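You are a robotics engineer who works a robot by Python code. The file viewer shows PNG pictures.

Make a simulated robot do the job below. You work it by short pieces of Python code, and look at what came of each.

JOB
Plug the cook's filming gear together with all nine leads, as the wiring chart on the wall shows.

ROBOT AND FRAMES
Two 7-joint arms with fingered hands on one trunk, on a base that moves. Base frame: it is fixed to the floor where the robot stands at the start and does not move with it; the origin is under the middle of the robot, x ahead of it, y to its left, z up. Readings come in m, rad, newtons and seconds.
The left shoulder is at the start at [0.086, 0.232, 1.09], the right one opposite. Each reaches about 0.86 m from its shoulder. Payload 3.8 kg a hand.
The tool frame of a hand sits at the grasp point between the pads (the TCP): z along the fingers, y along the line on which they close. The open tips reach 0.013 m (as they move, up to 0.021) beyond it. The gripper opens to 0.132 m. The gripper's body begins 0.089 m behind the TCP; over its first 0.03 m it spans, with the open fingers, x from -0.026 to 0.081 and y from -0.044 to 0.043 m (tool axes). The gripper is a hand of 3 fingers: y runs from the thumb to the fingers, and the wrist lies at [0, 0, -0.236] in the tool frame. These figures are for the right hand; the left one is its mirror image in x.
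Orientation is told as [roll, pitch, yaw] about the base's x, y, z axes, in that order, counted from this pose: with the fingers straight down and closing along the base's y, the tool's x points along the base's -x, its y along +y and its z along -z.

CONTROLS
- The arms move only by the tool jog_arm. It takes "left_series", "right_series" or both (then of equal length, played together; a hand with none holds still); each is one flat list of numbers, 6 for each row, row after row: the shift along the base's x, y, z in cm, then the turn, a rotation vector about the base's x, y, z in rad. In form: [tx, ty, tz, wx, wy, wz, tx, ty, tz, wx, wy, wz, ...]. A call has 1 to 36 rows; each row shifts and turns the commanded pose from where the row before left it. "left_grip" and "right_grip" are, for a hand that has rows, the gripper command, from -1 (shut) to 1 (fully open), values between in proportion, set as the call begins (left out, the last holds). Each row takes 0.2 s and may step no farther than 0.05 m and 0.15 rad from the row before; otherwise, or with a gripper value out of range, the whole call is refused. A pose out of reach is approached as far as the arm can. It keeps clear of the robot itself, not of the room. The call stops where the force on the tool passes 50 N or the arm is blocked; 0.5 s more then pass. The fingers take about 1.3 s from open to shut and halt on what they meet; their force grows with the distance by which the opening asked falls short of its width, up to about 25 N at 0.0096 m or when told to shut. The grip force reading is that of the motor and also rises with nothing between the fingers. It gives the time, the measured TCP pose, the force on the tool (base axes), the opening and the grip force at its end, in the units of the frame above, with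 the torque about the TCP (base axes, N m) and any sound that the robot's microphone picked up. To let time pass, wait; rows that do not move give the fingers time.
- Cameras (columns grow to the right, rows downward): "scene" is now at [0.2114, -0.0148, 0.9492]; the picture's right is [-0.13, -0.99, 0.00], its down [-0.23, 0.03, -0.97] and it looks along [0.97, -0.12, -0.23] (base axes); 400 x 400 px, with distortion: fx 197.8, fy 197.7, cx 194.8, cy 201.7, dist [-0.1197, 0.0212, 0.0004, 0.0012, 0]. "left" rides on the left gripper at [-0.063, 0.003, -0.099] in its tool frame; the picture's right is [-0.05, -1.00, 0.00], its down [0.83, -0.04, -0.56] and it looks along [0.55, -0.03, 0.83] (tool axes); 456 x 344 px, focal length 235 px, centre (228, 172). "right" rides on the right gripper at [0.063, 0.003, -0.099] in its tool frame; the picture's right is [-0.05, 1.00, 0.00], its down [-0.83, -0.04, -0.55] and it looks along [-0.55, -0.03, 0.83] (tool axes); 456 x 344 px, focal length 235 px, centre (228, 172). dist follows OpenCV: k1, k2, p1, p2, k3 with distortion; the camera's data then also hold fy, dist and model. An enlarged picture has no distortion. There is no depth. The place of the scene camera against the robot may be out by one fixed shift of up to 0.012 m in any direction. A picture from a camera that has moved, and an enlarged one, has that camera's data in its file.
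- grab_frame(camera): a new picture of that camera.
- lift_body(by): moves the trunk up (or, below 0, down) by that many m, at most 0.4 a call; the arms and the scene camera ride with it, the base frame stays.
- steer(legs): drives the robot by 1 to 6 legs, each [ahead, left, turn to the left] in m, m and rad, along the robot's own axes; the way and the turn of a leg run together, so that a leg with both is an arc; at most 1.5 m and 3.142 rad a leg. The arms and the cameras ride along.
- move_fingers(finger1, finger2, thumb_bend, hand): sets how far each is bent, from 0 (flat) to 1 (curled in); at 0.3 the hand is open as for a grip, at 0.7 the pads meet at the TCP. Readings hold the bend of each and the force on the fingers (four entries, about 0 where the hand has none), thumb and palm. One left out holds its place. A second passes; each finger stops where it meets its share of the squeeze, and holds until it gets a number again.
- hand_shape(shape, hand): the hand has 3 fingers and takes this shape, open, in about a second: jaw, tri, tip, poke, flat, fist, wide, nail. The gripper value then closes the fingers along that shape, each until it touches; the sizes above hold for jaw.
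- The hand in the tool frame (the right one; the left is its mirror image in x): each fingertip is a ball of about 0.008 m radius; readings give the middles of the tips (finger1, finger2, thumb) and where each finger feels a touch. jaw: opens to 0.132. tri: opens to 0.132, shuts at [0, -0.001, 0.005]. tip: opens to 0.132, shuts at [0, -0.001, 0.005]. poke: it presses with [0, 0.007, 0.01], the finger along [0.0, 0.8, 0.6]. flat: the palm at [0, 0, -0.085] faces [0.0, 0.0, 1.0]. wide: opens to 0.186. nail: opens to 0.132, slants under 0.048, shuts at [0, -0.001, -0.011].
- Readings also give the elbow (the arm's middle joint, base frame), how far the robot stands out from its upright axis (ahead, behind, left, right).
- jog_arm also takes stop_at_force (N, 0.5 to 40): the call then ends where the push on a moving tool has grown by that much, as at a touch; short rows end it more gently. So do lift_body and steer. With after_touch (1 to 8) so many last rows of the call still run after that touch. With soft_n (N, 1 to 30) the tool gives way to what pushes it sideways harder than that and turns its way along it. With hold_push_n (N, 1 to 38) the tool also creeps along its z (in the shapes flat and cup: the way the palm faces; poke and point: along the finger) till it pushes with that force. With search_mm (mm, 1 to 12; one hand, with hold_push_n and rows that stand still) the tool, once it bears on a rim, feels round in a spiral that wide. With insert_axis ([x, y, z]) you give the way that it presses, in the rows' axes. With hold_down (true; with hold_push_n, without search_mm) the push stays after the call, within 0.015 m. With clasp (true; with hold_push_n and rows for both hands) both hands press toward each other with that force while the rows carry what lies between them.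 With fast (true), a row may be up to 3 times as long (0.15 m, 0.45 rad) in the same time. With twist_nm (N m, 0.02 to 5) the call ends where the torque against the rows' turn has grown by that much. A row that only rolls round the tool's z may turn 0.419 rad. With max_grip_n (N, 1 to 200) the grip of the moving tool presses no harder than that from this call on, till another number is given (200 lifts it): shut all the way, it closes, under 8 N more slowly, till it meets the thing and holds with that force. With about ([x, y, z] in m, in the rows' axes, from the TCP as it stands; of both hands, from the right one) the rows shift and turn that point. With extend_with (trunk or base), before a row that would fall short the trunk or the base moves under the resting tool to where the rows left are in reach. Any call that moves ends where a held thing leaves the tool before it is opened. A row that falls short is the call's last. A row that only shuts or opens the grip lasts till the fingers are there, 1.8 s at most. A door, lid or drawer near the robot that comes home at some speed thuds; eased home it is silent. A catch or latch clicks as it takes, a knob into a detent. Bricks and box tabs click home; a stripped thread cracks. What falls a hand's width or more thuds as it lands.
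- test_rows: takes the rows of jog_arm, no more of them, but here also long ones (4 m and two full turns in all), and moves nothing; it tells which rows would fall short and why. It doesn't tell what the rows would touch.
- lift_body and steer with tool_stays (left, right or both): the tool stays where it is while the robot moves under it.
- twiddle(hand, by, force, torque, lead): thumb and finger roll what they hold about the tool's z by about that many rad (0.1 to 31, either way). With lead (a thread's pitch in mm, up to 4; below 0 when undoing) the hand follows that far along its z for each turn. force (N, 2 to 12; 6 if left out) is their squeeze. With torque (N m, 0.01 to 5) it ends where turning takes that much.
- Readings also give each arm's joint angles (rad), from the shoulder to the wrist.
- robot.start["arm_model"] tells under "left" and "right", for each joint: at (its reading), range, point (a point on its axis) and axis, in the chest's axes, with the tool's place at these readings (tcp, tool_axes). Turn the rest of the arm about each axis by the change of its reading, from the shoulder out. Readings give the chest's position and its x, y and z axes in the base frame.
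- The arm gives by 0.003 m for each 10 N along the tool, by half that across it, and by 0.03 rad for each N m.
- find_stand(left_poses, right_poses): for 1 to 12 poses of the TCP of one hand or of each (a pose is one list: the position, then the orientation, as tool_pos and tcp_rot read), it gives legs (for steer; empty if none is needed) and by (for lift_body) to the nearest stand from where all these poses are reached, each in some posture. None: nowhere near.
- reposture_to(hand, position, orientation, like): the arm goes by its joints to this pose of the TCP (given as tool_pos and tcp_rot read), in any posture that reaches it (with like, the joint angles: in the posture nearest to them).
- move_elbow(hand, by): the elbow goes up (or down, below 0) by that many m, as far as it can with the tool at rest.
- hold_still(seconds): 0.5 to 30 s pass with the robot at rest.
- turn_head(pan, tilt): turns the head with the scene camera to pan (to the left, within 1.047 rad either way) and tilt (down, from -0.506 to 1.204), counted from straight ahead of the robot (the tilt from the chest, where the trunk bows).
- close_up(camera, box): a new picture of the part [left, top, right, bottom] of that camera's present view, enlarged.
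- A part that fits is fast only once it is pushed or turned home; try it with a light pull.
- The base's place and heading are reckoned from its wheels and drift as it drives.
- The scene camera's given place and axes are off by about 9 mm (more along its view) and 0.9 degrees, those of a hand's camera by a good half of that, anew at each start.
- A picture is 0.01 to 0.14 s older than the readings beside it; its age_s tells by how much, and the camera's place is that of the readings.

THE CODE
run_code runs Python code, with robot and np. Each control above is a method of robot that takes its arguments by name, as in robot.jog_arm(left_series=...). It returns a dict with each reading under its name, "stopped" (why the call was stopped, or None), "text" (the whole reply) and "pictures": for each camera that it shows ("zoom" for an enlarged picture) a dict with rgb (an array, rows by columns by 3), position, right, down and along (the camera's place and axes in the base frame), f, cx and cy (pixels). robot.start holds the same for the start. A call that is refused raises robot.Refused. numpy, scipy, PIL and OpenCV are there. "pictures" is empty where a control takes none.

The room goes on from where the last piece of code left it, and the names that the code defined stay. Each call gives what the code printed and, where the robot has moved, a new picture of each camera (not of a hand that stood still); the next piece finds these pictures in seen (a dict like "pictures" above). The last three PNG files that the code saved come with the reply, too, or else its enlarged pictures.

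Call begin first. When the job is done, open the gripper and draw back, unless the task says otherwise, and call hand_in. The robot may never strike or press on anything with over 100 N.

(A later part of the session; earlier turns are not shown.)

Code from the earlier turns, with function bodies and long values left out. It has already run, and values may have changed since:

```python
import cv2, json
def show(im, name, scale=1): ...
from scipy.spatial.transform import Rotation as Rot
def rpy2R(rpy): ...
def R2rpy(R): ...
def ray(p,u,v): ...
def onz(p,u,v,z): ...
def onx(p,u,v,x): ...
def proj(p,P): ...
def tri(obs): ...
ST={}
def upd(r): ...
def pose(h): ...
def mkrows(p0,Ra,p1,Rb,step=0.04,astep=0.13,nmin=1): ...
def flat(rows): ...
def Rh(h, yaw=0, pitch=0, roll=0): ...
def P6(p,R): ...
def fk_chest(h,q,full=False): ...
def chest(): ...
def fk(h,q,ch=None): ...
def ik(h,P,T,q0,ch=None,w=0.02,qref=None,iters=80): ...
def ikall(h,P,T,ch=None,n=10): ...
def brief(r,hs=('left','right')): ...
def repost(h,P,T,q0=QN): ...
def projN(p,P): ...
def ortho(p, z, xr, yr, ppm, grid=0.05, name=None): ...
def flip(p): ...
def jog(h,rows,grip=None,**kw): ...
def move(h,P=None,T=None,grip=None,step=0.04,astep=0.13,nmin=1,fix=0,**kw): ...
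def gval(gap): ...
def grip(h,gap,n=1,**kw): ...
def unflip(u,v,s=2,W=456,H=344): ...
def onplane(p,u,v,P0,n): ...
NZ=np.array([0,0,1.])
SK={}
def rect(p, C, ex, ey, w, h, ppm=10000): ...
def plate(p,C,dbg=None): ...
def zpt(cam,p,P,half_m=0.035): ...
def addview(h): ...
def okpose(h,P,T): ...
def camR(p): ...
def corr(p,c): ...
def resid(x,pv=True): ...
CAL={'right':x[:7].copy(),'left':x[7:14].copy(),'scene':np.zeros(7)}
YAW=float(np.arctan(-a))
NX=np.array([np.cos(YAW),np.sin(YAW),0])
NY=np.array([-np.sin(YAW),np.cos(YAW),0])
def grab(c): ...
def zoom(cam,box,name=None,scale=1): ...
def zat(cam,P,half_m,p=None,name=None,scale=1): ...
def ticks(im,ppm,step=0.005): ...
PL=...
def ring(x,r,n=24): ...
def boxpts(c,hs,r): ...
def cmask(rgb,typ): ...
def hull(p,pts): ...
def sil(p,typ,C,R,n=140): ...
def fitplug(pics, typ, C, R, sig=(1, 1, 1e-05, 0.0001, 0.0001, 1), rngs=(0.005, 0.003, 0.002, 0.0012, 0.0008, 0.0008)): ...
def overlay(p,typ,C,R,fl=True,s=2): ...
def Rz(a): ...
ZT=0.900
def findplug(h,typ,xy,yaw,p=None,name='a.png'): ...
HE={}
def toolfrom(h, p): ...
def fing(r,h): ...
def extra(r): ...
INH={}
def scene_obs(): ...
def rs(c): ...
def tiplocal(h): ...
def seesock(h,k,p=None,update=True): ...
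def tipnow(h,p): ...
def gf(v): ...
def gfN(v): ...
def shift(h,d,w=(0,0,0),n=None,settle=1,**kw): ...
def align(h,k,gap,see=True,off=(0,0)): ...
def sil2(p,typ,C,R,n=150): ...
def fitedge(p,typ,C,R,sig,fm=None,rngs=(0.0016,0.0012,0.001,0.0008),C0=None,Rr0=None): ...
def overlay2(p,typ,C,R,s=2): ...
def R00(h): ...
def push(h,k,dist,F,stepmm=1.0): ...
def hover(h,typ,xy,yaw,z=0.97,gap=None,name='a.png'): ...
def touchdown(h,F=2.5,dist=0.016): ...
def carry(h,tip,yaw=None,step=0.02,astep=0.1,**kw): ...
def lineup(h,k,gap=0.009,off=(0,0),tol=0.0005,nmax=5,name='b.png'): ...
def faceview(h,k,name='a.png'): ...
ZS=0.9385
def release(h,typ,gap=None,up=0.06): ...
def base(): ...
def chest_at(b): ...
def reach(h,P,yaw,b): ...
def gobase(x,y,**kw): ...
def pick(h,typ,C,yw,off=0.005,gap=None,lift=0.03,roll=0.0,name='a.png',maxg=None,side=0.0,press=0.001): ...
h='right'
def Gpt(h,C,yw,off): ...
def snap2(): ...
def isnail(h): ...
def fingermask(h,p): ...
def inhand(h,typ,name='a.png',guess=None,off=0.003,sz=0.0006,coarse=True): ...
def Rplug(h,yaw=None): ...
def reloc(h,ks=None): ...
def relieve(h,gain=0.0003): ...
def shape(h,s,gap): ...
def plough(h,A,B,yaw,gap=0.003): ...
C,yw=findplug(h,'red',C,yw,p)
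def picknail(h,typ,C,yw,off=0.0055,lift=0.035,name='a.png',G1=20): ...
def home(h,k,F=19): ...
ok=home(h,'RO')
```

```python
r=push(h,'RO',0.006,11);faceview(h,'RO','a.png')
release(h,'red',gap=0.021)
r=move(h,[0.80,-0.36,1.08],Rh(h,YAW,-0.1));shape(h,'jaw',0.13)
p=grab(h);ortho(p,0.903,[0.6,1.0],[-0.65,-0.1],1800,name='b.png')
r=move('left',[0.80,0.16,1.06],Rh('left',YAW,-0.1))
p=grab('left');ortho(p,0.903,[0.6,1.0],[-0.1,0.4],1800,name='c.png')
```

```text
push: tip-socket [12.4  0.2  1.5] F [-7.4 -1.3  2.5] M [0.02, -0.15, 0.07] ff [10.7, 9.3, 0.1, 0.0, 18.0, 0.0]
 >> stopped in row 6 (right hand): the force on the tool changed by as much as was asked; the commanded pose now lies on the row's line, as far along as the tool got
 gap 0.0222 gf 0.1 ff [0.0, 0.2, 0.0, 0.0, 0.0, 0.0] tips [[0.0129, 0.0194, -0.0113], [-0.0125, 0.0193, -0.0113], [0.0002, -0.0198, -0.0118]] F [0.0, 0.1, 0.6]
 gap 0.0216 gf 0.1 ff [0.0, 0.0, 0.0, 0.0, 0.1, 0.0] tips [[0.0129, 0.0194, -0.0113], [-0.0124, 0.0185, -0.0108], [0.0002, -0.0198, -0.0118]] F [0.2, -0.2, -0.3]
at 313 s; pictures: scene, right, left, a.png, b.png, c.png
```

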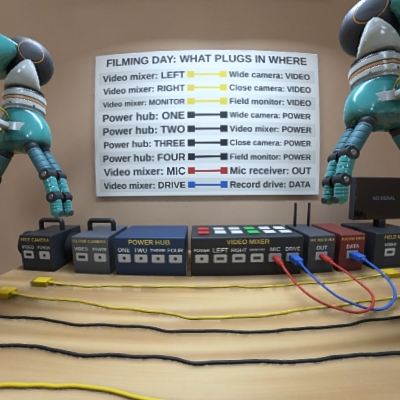

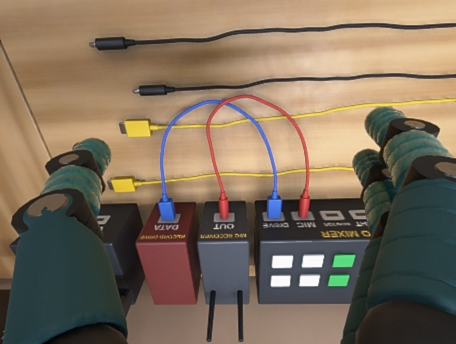

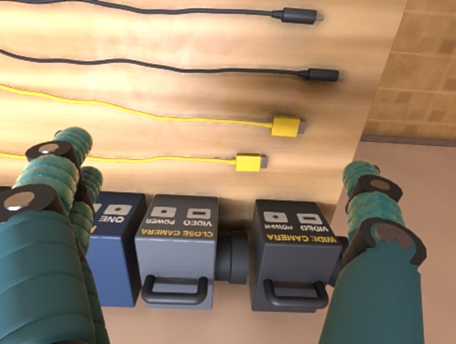

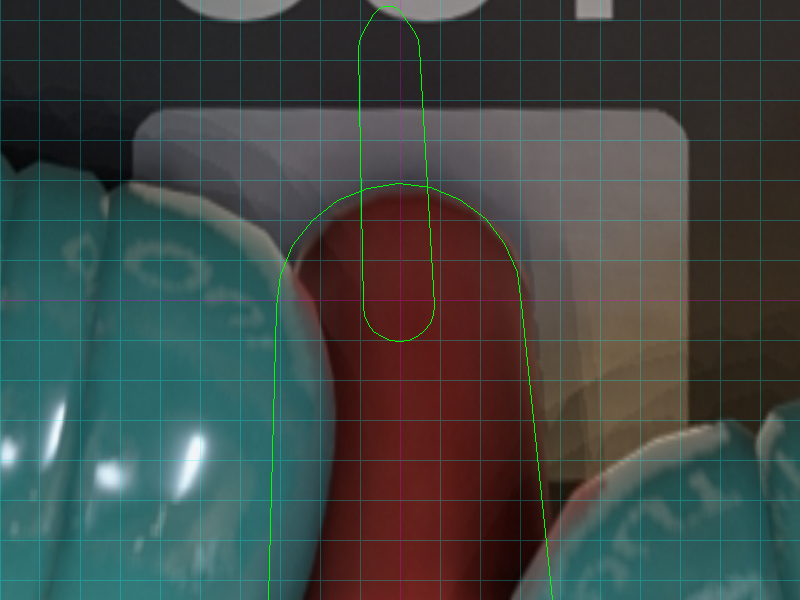

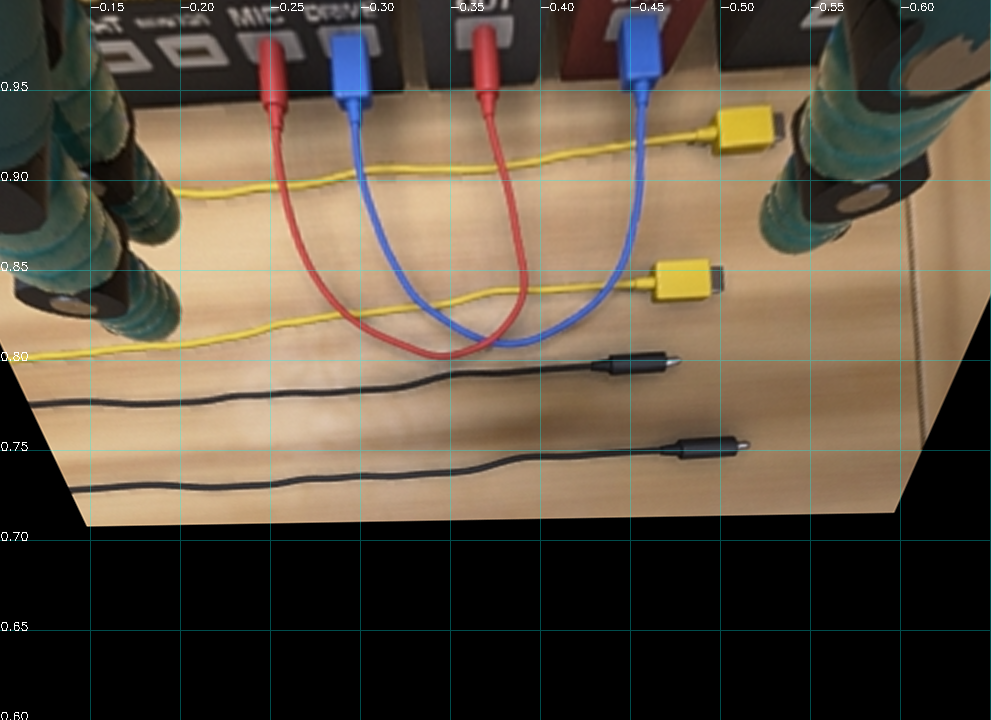

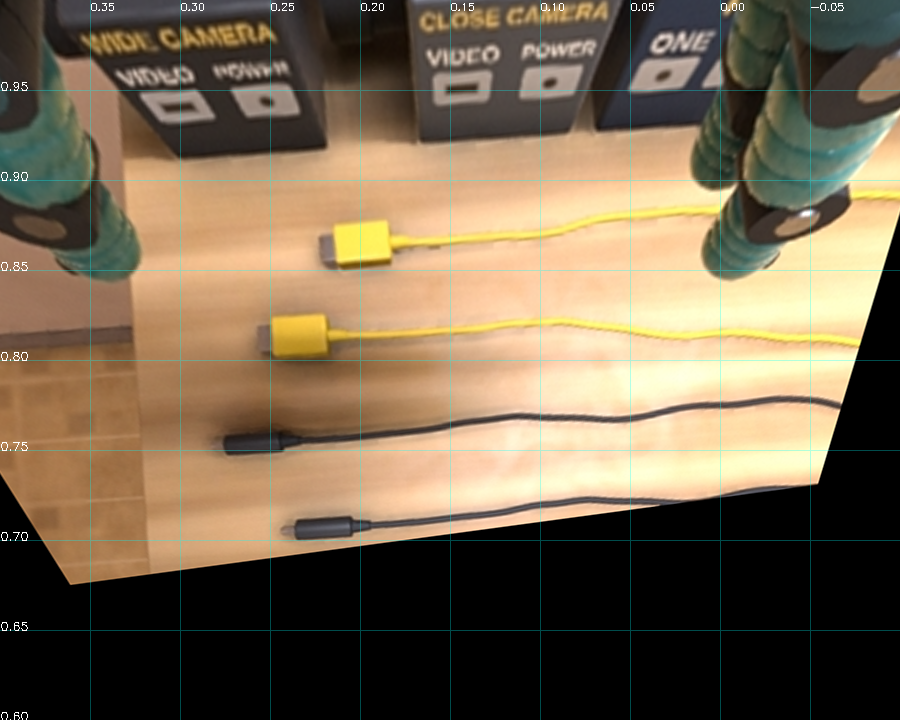

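```python
def camtool(h):
    p=dict(position=HE[h][0],right=HE[h][1][:,0],down=HE[h][1][:,1],along=HE[h][1][:,2],f=234.8,cx=228.,cy=172.);return corr(p,CAL[h])
pt=camtool('right')
for nm,uv,x in [('f dip',(309,127),0.0225),('f pip',(403,160),0.023),('f2 dip',(301,175),-0.0015),('t dip',(153,158),0.0115),('t pip',(67,203),0.0135)]:
    P=onx(pt,*uv,x);print('nail',nm,np.round((P-[0,-0.002,-0.0087])*[1,1,-1]*1000,1))
for nm,uv,x in [('f dip',(302,120),0.0225),('f pip',(371,155),0.023),('t dip',(174,154),0.0115),('t pip',(95,192),0.0135)]:
    P=onx(pt,*uv,x);print('jaw blue',nm,np.round((P-[0,-0.0014,0.0085])*[1,1,-1]*1000,1))
```

```text
nail f dip [22.5 30.2 12.9]
nail f pip [23.  48.7 38.7]
nail f2 dip [-1.5 31.2  9.4]
nail t dip [ 11.5 -30.7  13. ]
nail t pip [ 13.5 -48.2  42. ]
jaw blue f dip [22.5 28.8 23. ]
jaw blue f pip [23.  41.  52.7]
jaw blue t dip [ 11.5 -23.3  27.4]
jaw blue t pip [ 13.5 -42.7  54.2]
at 313 s; pictures: none, as the robot has not moved
```

```python
def findplug(h,typ,xy,yaw,p=None,name='a.png',coarse=True,z0=0):
    p=p or grab(h);C=np.array([xy[0],xy[1],ZT+PL[typ]['H']/2+z0]);sc=np.zeros(1)
    if coarse:
        im=rect(p,C+[0,0,0.002],-NY,-NX,0.07,0.07,3000);m,_=cmask(im,typ)
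        k=np.zeros((121,121),np.float32);a=yaw-YAW
        bx=np.array([[s*0.015,t*PL[typ]['W']/2] for s,t in((1,1),(1,-1),(-1,-1),(-1,1))])@np.array([[np.cos(a),np.sin(a)],[-np.sin(a),np.cos(a)]])
        cv2.fillConvexPoly(k,np.round(60-bx[:,::-1]*3000).astype(np.int32),1)
        sc=cv2.filter2D(m.astype(np.float32),-1,k/k.sum(),borderType=cv2.BORDER_CONSTANT);vv,uu=np.where(sc>=sc.max()*0.98)
        C=C-NY*(uu.mean()-104.5)/3000-NX*(vv.mean()-104.5)/3000
    z=zat(h,C,0.033,p)
    C,R,inf=fitplug([z],typ,C,Rz(yaw),**({} if coarse else dict(rngs=(0.003,0.002,0.0012,0.0008))))
    if name:show(overlay(z,typ,C,R),name)
    yaw=float(np.arctan2(R[1,0],R[0,0]));print('plug',typ,C,'yaw %.3f'%yaw,'score %.2f'%sc.max(),inf['n'],inf['rms'])
    return C,yaw
def picknail(h,typ,C,yw,off=0.0058,lift=0.035,name='a.png',G1=20):
    if not isnail(h):
        P=pose(h)[0]
        if P[2]<0.97:move(h,[P[0],P[1],0.97])
    shape(h,'nail',0.021)
    G=Gpt(h,C,yw,off)
    r=move(h,[G[0],G[1],0.922],Rh(h,yw,0),step=0.02)
    p=grab(h);C,yw=findplug(h,typ,C,yw,p,name='c.png',coarse=False);P,T=toolfrom(h,p)
    G=Gpt(h,C,yw,off);G[2]=0.907
    r=shift(h,G-P,Rot.from_matrix(Rh(h,yw,0)@T.T).as_rotvec())
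    r=touchdown(h,dist=0.018)
    if r[h+'_tool_pos'][2]>0.8992 or not r['stopped']: print('unexpected touch height',r.get(h+'_touch'));return False
    r=jog(h,[[0]*6]*2,hold_push_n=3)
    r=jog(h,[[0]*6]*4,grip=-1,max_grip_n=5,hold_push_n=3);fing(r,h)
    r=jog(h,[[0,0,0.5,0,0,0]]*2);extra(r)
    if r['stopped']:return False
    for g in (12,G1):r=jog(h,[[0]*6]*4,grip=-1,max_grip_n=g)
    r=jog(h,[[0,0,0.5,0,0,0]]*int((lift-0.01)/0.005));fing(r,h);extra(r)
    inhand(h,typ,name=name,off=off)
    return True
h='left'
r=move(h,[0.77,0.25,1.02],Rh(h,YAW+np.pi/2,0))
shape(h,'nail',0.03)
C,yw=hover(h,'black',[0.755,0.258],YAW+np.pi/2,z=0.96)
```

```text
q [ 1.33  1.42 -1.15  1.74  1.65 -1.49  0.63]
plug black [0.754  0.2589 0.906 ] yaw 1.605 score 0.67 73 0.29
at 320 s; pictures: scene, left, a.png
```

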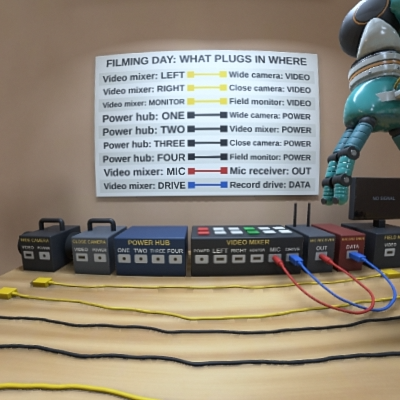

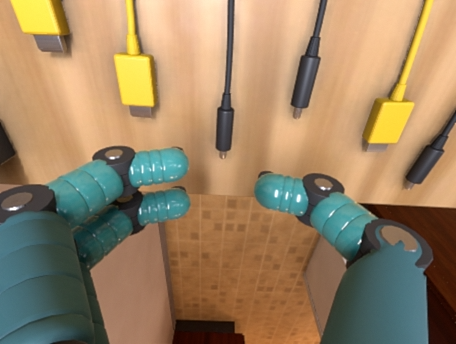

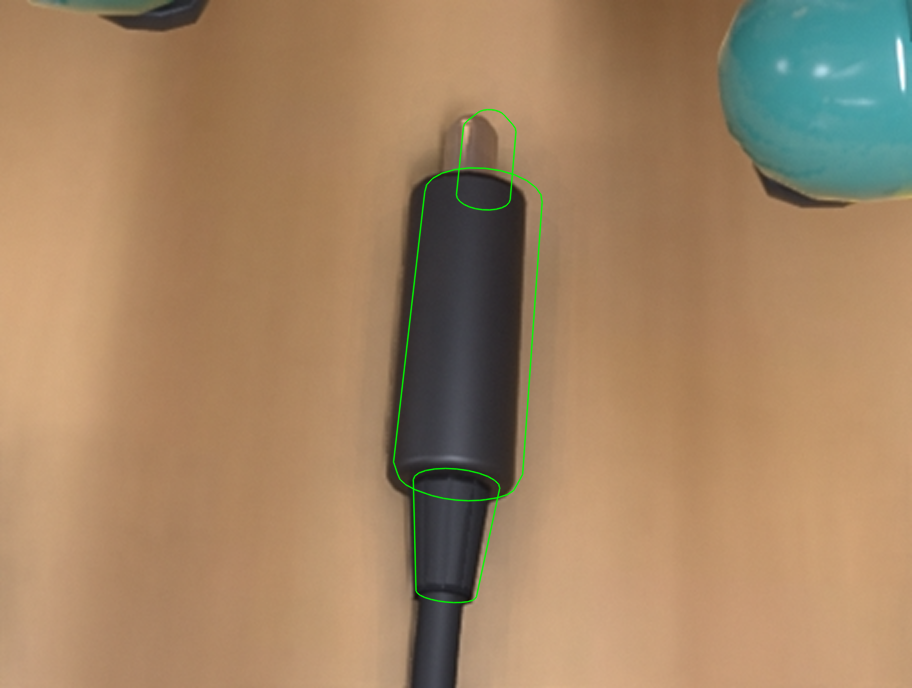

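```python
_cm=cmask
def cmask(rgb,typ):
    m,teal=_cm(rgb,typ)
    if typ=='black':
        a=cv2.GaussianBlur(rgb.astype(np.float32),(0,0),0.8);k=int(rgb.shape[1]*0.28)|1
        bg=cv2.morphologyEx(cv2.GaussianBlur(a[...,0],(0,0),2),cv2.MORPH_CLOSE,np.ones((k,k),np.uint8))
        m=((a[...,0]<0.58*bg)|(m&(a[...,0]<0.8*bg)))&~teal
        m=cv2.morphologyEx(m.astype(np.uint8),cv2.MORPH_CLOSE,np.ones((5,5),np.uint8))>0
    if typ=='red':
        a=cv2.GaussianBlur(rgb.astype(np.float32),(0,0),0.8)+1;m&=(a[...,0]>a[...,1]*1.7)|(a[...,2]>a[...,1]*0.92)
    return m,teal
C,yw=findplug(h,'black',C,yw,name='b.png')
```

```text
plug black [0.7528 0.2583 0.906 ] yaw 1.635 score 0.91 130 0.07
at 320 s; pictures: b.png
```

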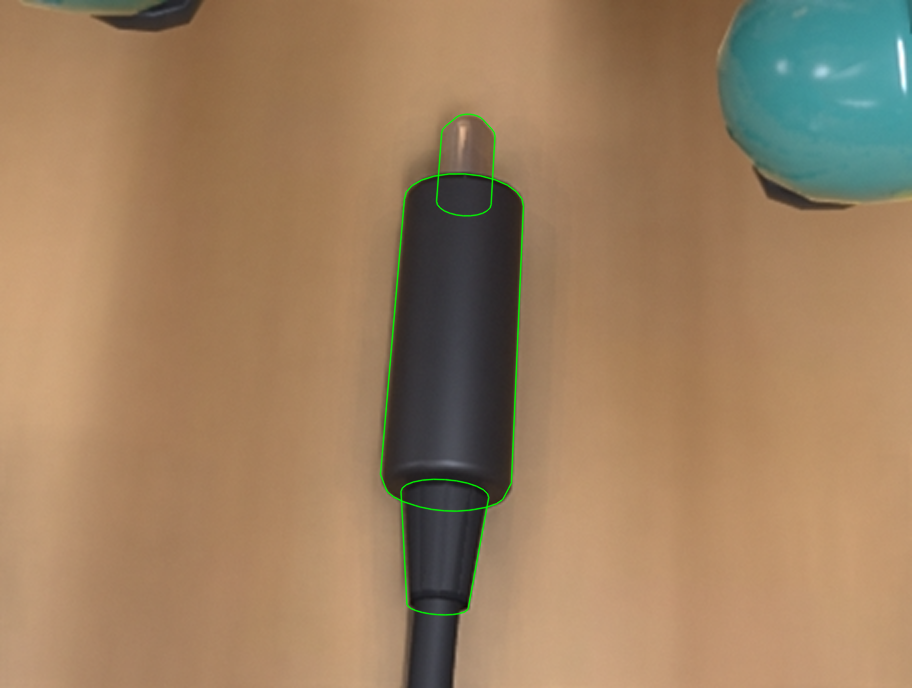

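```python
print(picknail(h,'black',C,yw))
```

```text
plug black [0.754  0.2582 0.906 ] yaw 1.634 score 0.00 128 0.11
touch z 0.9004 F [0.5, 0.6, -0.7] [0.0, 0.0, 0.0, 0.0, 0.1, 0.0] stopped
unexpected touch height None
False
at 324 s; pictures: scene, left, c.png
```

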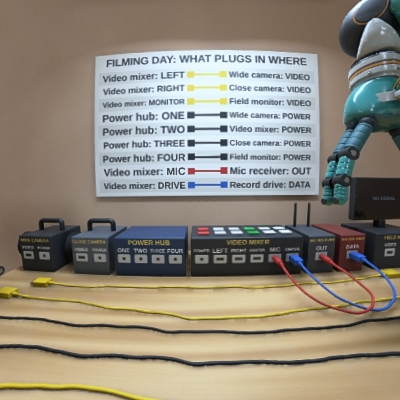

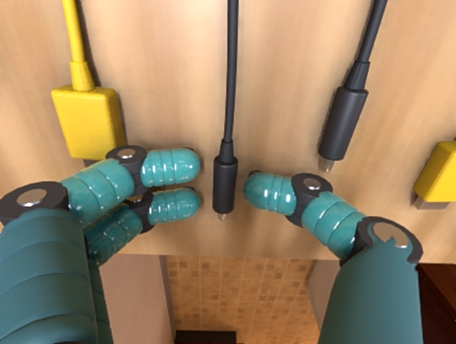

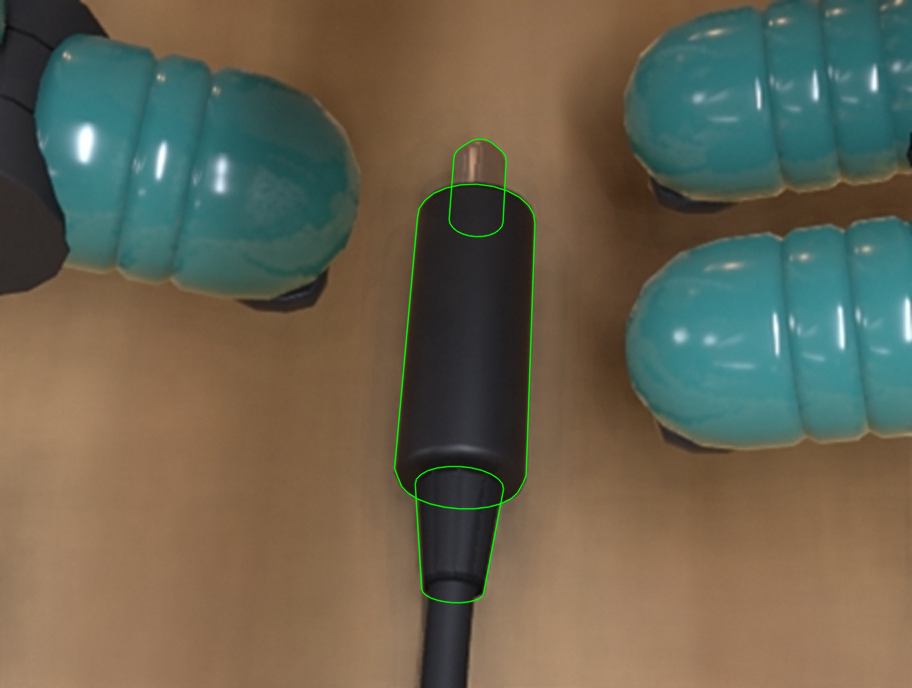

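```python
r=jog(h,[[0]*6]*6,hold_push_n=3);print(r[h+'_tool_pos'],r[h+'_force'],r.get(h+'_touch'),r[h+'_finger forces']);extra(r)
C2,yw2=findplug(h,'black',C,yw,None,name='c.png',coarse=False)
```

```text
[0.7554, 0.2547, 0.8965] [0.3, 0.5, 3.0] [[-0.0113, 0.018, -0.0023], [0.0121, 0.0169, -0.0024], [0.0, -0.0181, -0.0021]] [1.3, 1.3, 0.1, 0.0, 0.6, 0.1]
plug black [0.7543 0.2587 0.906 ] yaw 1.637 score 0.00 100 0.09
at 326 s; pictures: scene, left, c.png
```

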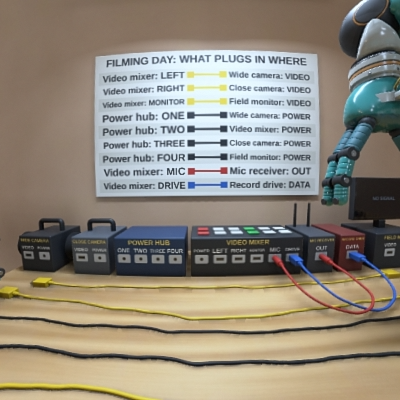

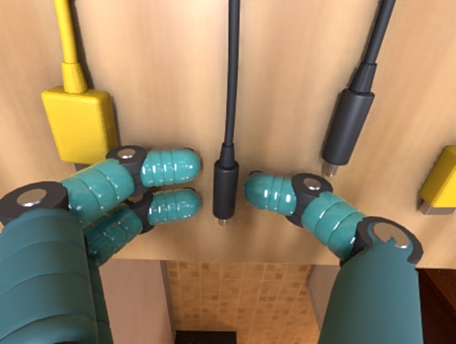

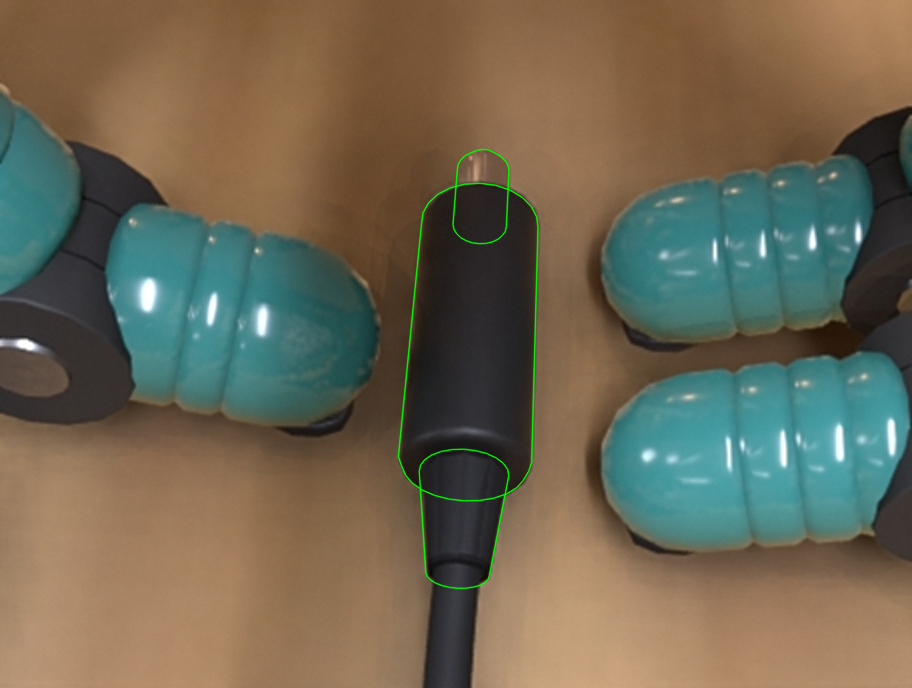

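```python
def nailclose(h,typ,C,yw,off=0.0058,lift=0.035,name='a.png',G1=20):
    p=grab(h);C2,yw2=findplug(h,typ,C,yw,p,name=None,coarse=False);P,T=toolfrom(h,p);e=Gpt(h,C2,yw2,off)-P;e[2]=0
    d=np.array([np.cos(yw2),np.sin(yw2),0]);print('residual along %.1f mm'%(e@d*1000),e*1000)
    if 0.0007<abs(e@d) and np.linalg.norm(e)<0.004:
        shift(h,[0,0,0.002],settle=0);shift(h,e);shift(h,[0,0,-0.0015],settle=0)
        r=jog(h,[[0]*6]*4,hold_push_n=3)
    r=jog(h,[[0]*6]*4,grip=-1,max_grip_n=5,hold_push_n=3);fing(r,h)
    r=jog(h,[[0,0,0.5,0,0,0]]*2);extra(r)
    if r['stopped']:return False
    for g in (12,G1):r=jog(h,[[0]*6]*4,grip=-1,max_grip_n=g)
    r=jog(h,[[0,0,0.5,0,0,0]]*int((lift-0.01)/0.005));fing(r,h);extra(r)
    inhand(h,typ,name=name,off=off)
    return True
def picknail(h,typ,C,yw,off=0.0058,lift=0.035,name='a.png',G1=20):
    if not isnail(h):
        P=pose(h)[0]
        if P[2]<0.97:move(h,[P[0],P[1],0.97])
    shape(h,'nail',0.021)
    G=Gpt(h,C,yw,off)
    r=move(h,[G[0],G[1],0.922],Rh(h,yw,0),step=0.02)
    p=grab(h);C,yw=findplug(h,typ,C,yw,p,name=None,coarse=False);P,T=toolfrom(h,p)
    G=Gpt(h,C,yw,off);G[2]=0.908
    r=shift(h,G-P,Rot.from_matrix(Rh(h,yw,0)@T.T).as_rotvec())
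    r=touchdown(h,F=3,dist=0.018)
    r=jog(h,[[0]*6]*5,hold_push_n=3);print('down',r[h+'_tool_pos'][2],r.get(h+'_touch'))
    if r[h+'_tool_pos'][2]>0.8988: print('unexpected touch height');return False
    return nailclose(h,typ,C,yw,off,lift,name,G1)
print(nailclose(h,'black',C2,yw2))
```

```text
plug black [0.7543 0.2587 0.906 ] yaw 1.638 score 0.00 101 0.12
residual along -0.8 mm [ 0.5278 -0.7621  0.    ]
 gap 0.0097 gf 4.5 ff [2.0, 1.9, 0.0, 0.1, 2.1, 0.2] tips [[-0.0121, 0.0119, -0.0111], [0.012, 0.0115, -0.0104], [-0.0001, -0.0146, -0.0132]] F [0.8, -0.3, 2.1]
 gap 0.0057 gf 19.8 ff [7.6, 7.9, 0.1, 0.0, 16.0, 0.0] tips [[-0.0126, 0.0099, -0.0112], [0.0122, 0.0097, -0.0113], [-0.0004, -0.0125, -0.0131]] F [0.0, -0.8, -0.5]
in hand black [ 0.0074  0.0006 -0.0089] roll,pitch,yaw [ 0.     -0.0245  0.0419] {'n': 74, 'rms': 0.12, 'sd': array([0.0006, 0.0001, 0.0006, 0.001 , 0.0192, 0.0049])}
True
at 334 s; pictures: scene, left, a.png
```

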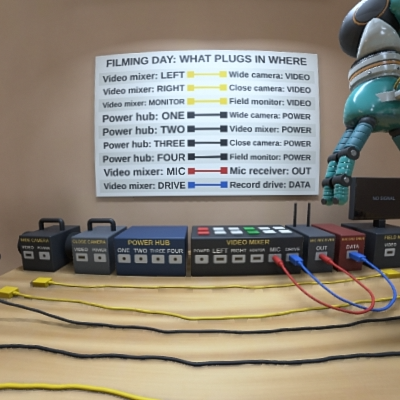

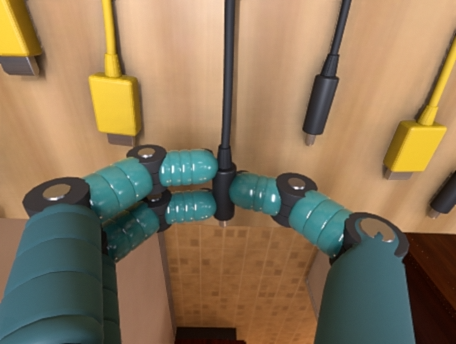

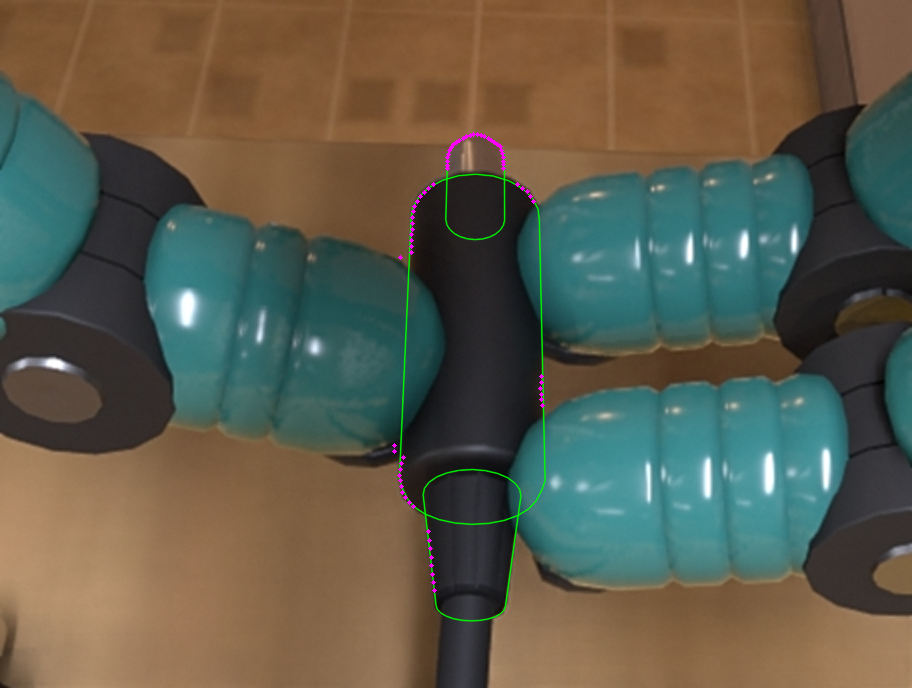

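```python
def platefine(z,S):
    ppm=12000;im=rect(z,S,-NY,-NZ,0.036,0.026,ppm);g=cv2.GaussianBlur(im.min(2).astype(np.float32),(0,0),1.0)
    H,W=g.shape;cu,cv_=(W-1)/2,(H-1)/2
    def edge(prof,c,sgn):
        d=np.gradient(prof)*sgn;a,b=int(c-0.0016*ppm),int(c+0.0016*ppm);d=d[a:b];i=d.argmax();lo,hi=max(i-5,0),i+6
        w=np.clip(d[lo:hi]-0.3*d[i],0,None);return a+(w*np.arange(len(d))[lo:hi]).sum()/w.sum()
    rows=g[int(cv_-0.005*ppm):int(cv_+0.002*ppm)].mean(0)
    l=edge(rows,cu-0.0137*ppm,1);r_=edge(rows,cu+0.0137*ppm,-1)
    cols=np.r_[int(cu-0.011*ppm):int(cu-0.008*ppm),int(cu+0.008*ppm):int(cu+0.011*ppm)];pr=g[:,cols].mean(1)
    t=edge(pr,cv_-0.0092*ppm,1);b=edge(pr,cv_+0.0092*ppm,-1)
    return S-NY*((l+r_)/2-cu)/ppm-NZ*((t+b)/2-cv_)/ppm,(r_-l)/ppm,(b-t)/ppm
WL={'left':[],'right':[]};W0={}
def seesock(h,k,p=None,update=True):
    p=p or grab(h);z=zat(h,SK[k],0.026,p);dbg=[]
    d=plate(z,SK[k],dbg)
    if d is None: print('socket not seen',k);show(dbg[0],'c.png');return None,z
    S=onz(z,*proj(z,d[0]),ZS);S1,w,hh=platefine(z,S);S1=onz(z,*proj(z,S1),ZS);w=w*np.linalg.norm(S1-z['position'])/np.linalg.norm(S-z['position'])
    WL[h].append(w);w0=W0.get(h,np.mean(WL[h]) if len(WL[h])>3 else w)
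    S2=z['position']+(S1-z['position'])*(1+0.8*(w0/w-1))
    print('socket',k,'shift',gf(S1-SK[k])[:2],'w %.2f h %.2f w0 %.2f dz %.1f'%(w*1000,hh*1000,w0*1000,(S2-S1)[2]*1000))
    if update:SK[k]=S2
    return S2,z
carry(h,[0.83,0.16,0.965],YAW+0.6)
carry(h,SK['CP']-NX*0.05+NZ*0.01)
inhand(h,'black',guess=INH[h][1:],coarse=False,off=0.007)
carry(h,SK['CP']-NX*0.03)
for i in range(4):
    seesock(h,'CP');shift(h,NX*0.003)
lineup(h,'CP',gap=0.013)
```

```text
carry [0.802 0.142 0.957] F [-0.6, 0.9, -0.2] gap 0.0056 q [ 1.43  1.09 -1.15  1.61  1.6  -1.58 -0.19]
carry [0.844 0.099 0.94 ] F [0.1, -0.3, -0.8] gap 0.0056 q [ 1.47  0.89 -1.17  1.4   1.54 -1.59 -0.8 ]
in hand black [ 0.0072  0.0005 -0.0089] roll,pitch,yaw [ 0.     -0.0692  0.0372] {'n': 75, 'rms': 0.24, 'sd': array([0.0006, 0.0001, 0.0006, 0.001 , 0.0255, 0.0057])}
carry [0.863 0.099 0.931] F [-0.3, 0.0, 0.1] gap 0.0056 q [ 1.48  0.81 -1.18  1.22  1.56 -1.61 -0.91]
socket CP shift [ 0. -1.] w 27.65 h 18.53 w0 27.65 dz 0.0
socket CP shift [ 2.4 -0.5] w 27.84 h 18.65 w0 27.84 dz 0.0
socket CP shift [-0.6  0.5] w 27.85 h 18.65 w0 27.85 dz 0.0
socket CP shift [-2.1 -0.3] w 27.18 h 18.20 w0 27.63 dz -1.3
socket CP shift [-2.1 -0.7] w 27.50 h 18.42 w0 27.61 dz -0.3
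  err [-7.2  1.8 -1.9] ang [ 0.0023 -0.0015  0.0035]
socket CP shift [0.5 1.2] w 27.72 h 18.57 w0 27.63 dz 0.3
  err [-0.4 -0.6  0.5] ang [ 0.0003 -0.      0.0019]
socket CP shift [ 0.8 -1.1] w 27.55 h 18.49 w0 27.61 dz -0.2
  err [-0.1  0.4  0.4] ang [ 0.0024 -0.001   0.0026]
at 343 s; pictures: scene, left, a.png, b.png
```

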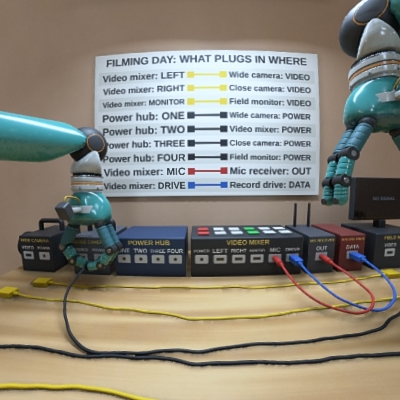

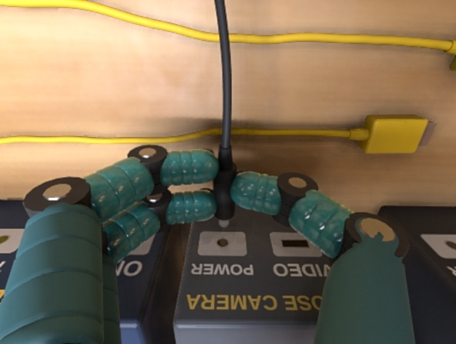

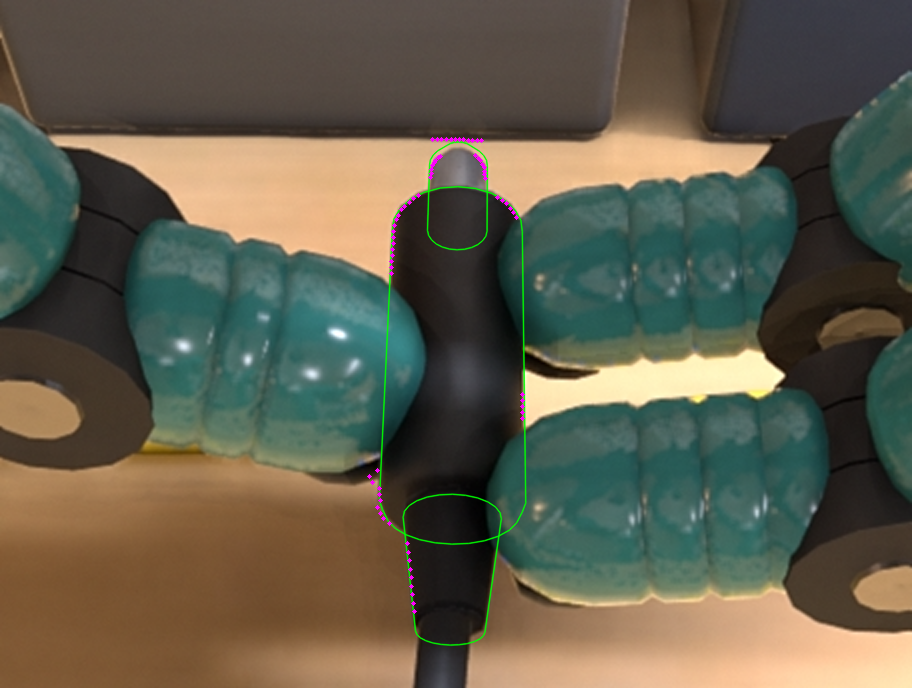

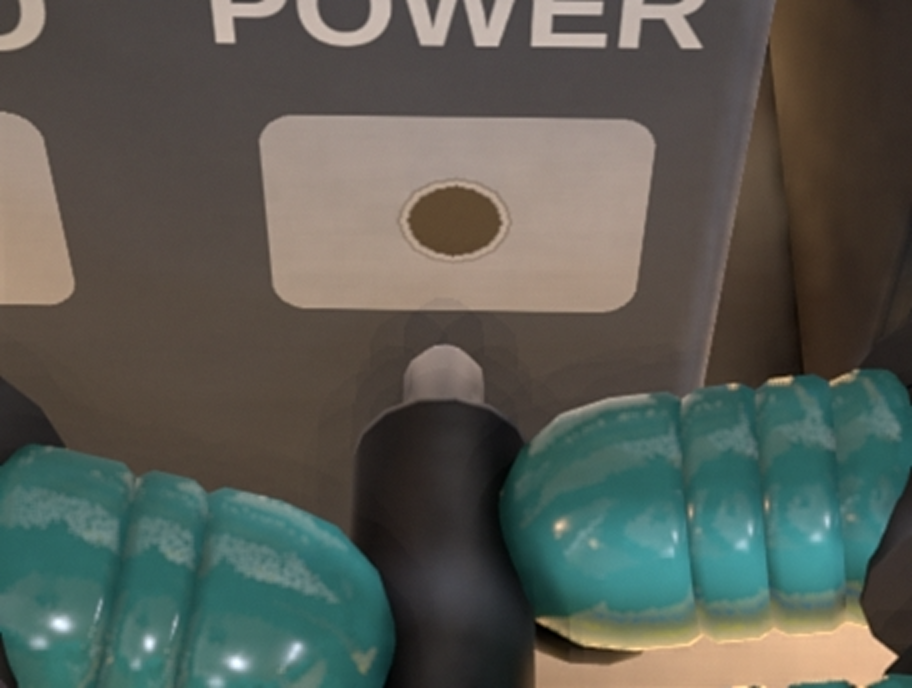

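```python
INH[h]=('black',np.array([0.0074,0.0006,-0.0089]),R00(h)@Rot.from_rotvec([0,-0.02,0.04]).as_matrix())
lineup(h,'CP',gap=0.013,name=None)
r=push(h,'CP',0.02,3.5)
faceview(h,'CP','a.png')
```

```text
socket CP shift [-0.2  0. ] w 27.55 h 18.47 w0 27.61 dz -0.2
  err [ 0.1  0.3 -0.8] ang [ 0.0045 -0.0502 -0.0001]
socket CP shift [2.5 0.8] w 27.80 h 18.64 w0 27.63 dz 0.5
  err [ 0.1  0.3 -0.4] ang [ 0.0012 -0.0055 -0.0022]
push: tip-socket [-0.2  1.4 -1.7] F [-0.7  0.1 -0.2] M [0.0, 0.02, -0.02] ff [8.7, 8.0, 0.0, 0.0, 16.3, 0.0]
 >> stopped in row 17 (left hand): the force on the tool changed by as much as was asked; the commanded pose now lies on the row's line, as far along as the tool got
at 348 s; pictures: scene, left, a.png
```

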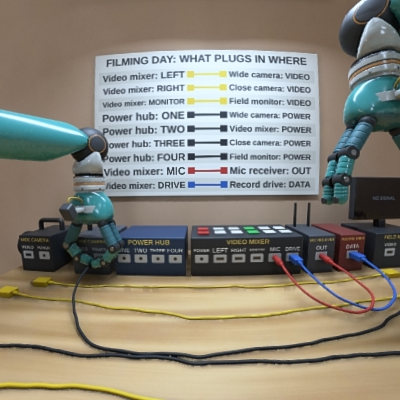

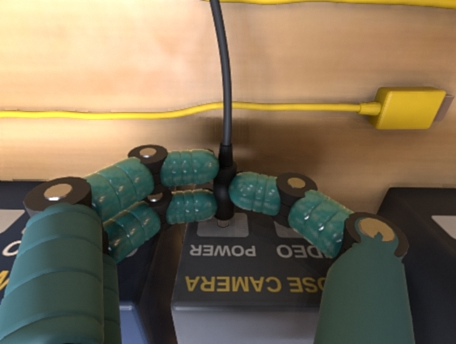

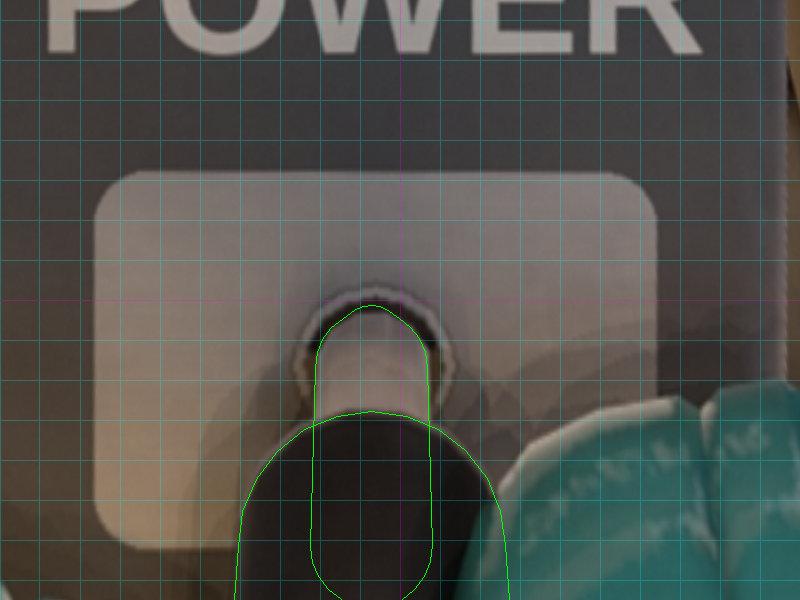

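```python
ok=home(h,'CP');faceview(h,'CP','a.png');print(ok)
```

```text
side load [-0.1 -1.   0.4]
  now [ 0.2 -0.8  0.3]
push: tip-socket [ 2.4  2.3 -1. ] F [-4.1 -0.9 -0.3] M [0.0, -0.02, 0.01] ff [9.6, 8.1, 0.0, 0.1, 17.2, 0.0]
 >> stopped in row 10 (left hand): the force on the tool changed by as much as was asked; the commanded pose now lies on the row's line, as far along as the tool got
side load [-4.8 -0.8  0.4]
push: tip-socket [ 7.5  1.4 -0.6] F [-7.4  0.6  2.5] M [0.0, -0.15, -0.12] ff [11.1, 11.8, 0.0, 0.0, 19.7, 0.0]
 >> heard: snap | stopped in row 13 (left hand): the force on the tool changed by as much as was asked; the commanded pose now lies on the row's line, as far along as the tool got
True
at 356 s; pictures: scene, left, a.png
```

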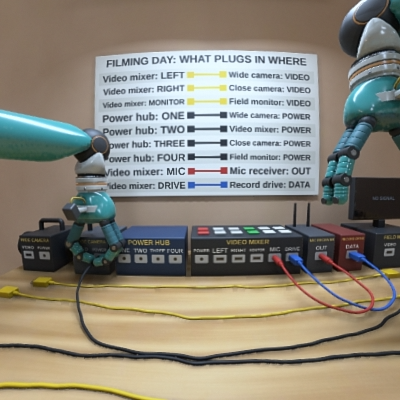

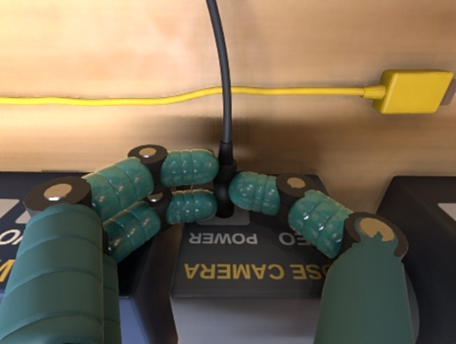

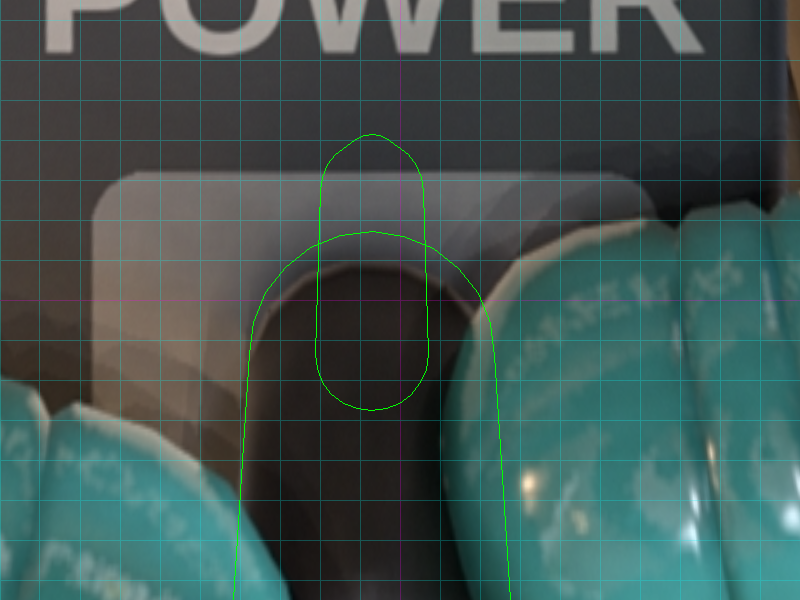

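```python
def seat(h,k,name='a.png'):
    typ=INH[h][0]
    shift(h,-NX*0.0015)
    r=grip(h,PL[typ]['W']+0.006,n=2)
    shift(h,-NX*0.003)
    r=jog(h,[[0]*6]*4,grip=-1,max_grip_n=20);fing(r,h)
    r=push(h,k,0.009,13)
    if name:faceview(h,k,name)
seat(h,'CP')
release(h,'black',gap=0.02)
r=move(h,[0.80,0.27,1.06],Rh(h,YAW,0))
h='right'
r=move(h,[0.80,-0.45,1.03],Rh(h,YAW-np.pi/2,0))
p=grab(h);ortho(p,0.903,[0.62,0.98],[-0.65,-0.3],2500,grid=0.02,name='b.png')
```

```text
gap 0.0048 gf 15.9 ff [6.2, 7.1, 0.0, 0.0, 13.1, 0.0] tips [[-0.0118, 0.01, -0.0109], [0.0123, 0.01, -0.011], [-0.0006, -0.0123, -0.0115]] F [-1.0, -0.8, 1.5]
push: tip-socket [5.3 0.2 0.1] F [-3.7 -0.8  3.3] M [0.01, -0.08, -0.03] ff [8.9, 9.7, 0.1, 0.0, 18.4, 0.0]
 >> stopped in row 8 (left hand): the force on the tool changed by as much as was asked; the commanded pose now lies on the row's line, as far along as the tool got
 gap 0.022 gf 0.0 ff [0.0, 0.5, 0.0, 0.0, 0.1, 0.0] tips [[-0.0117, 0.0182, -0.0111], [0.0116, 0.0208, -0.0104], [0.0004, -0.02, -0.0119]] F [-1.1, -0.1, 0.3]
 gap 0.02 gf 0.0 ff [0.0, 0.1, 0.0, 0.0, 0.0, 0.1] tips [[-0.0117, 0.0182, -0.0111], [0.012, 0.0182, -0.0105], [0.0001, -0.0186, -0.0116]] F [0.2, 0.9, 0.0]
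at 372 s; pictures: scene, right, left, a.png, b.png
```

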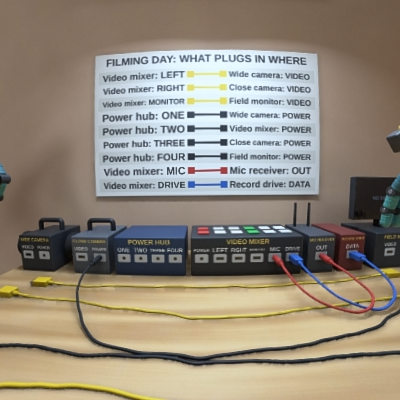

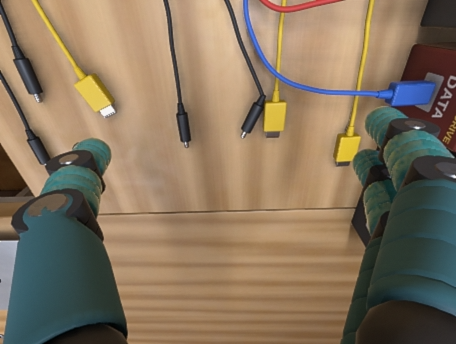

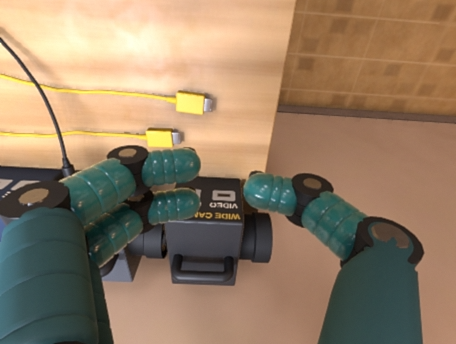

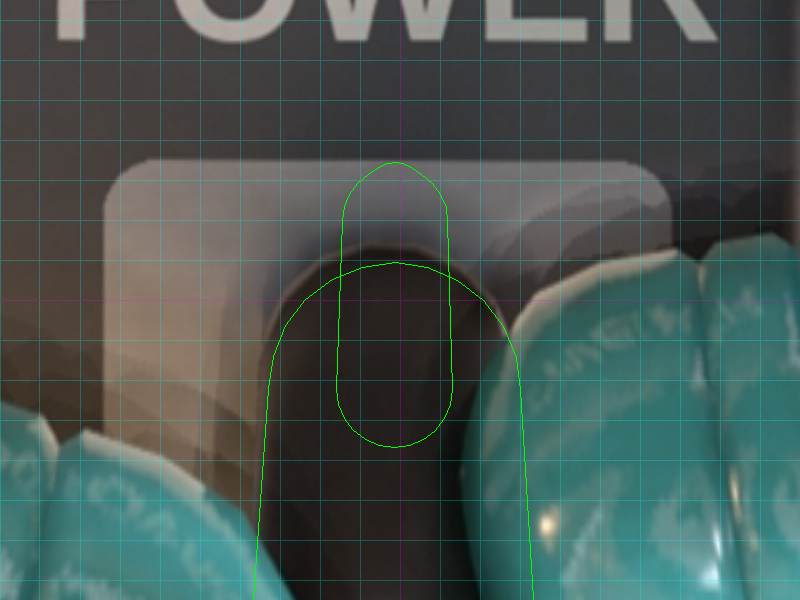

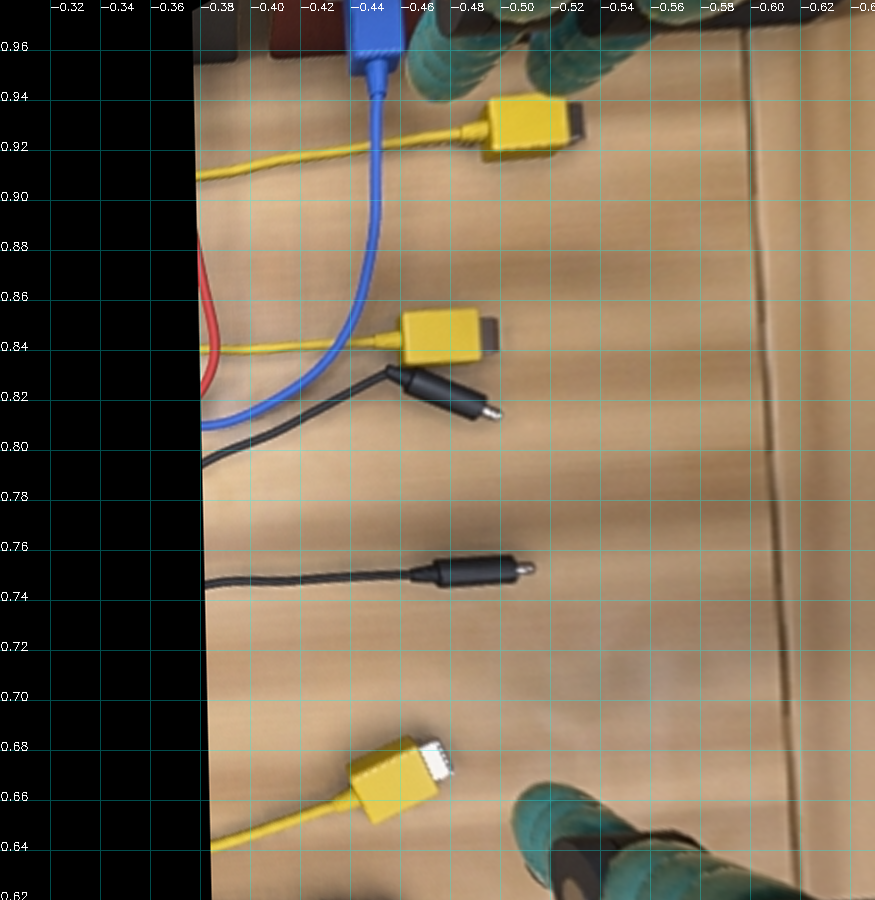

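```python
grip(h,0.05)
T=Rh(h,YAW-np.pi/2,0);th=np.array(ST[h+'_fingertips'][2]);print(th)
G=np.array([0.831,-0.499,0.95])-T@np.array([th[0],th[1],0])
r=move(h,G,T);p=grab(h)
ortho(p,0.908,[0.78,0.92],[-0.56,-0.42],5000,grid=0.01,name='b.png')
P,T_=toolfrom(h,p);print([np.round(P+T_@np.array(t),4) for t in ST[h+'_fingertips']])
```

```text
[ 0.0005 -0.0316  0.0034]
[array([ 0.8925, -0.483 ,  0.9446]), array([ 0.8945, -0.5068,  0.9442]), array([ 0.8269, -0.4978,  0.9472])]
at 376 s; pictures: scene, right, b.png
```

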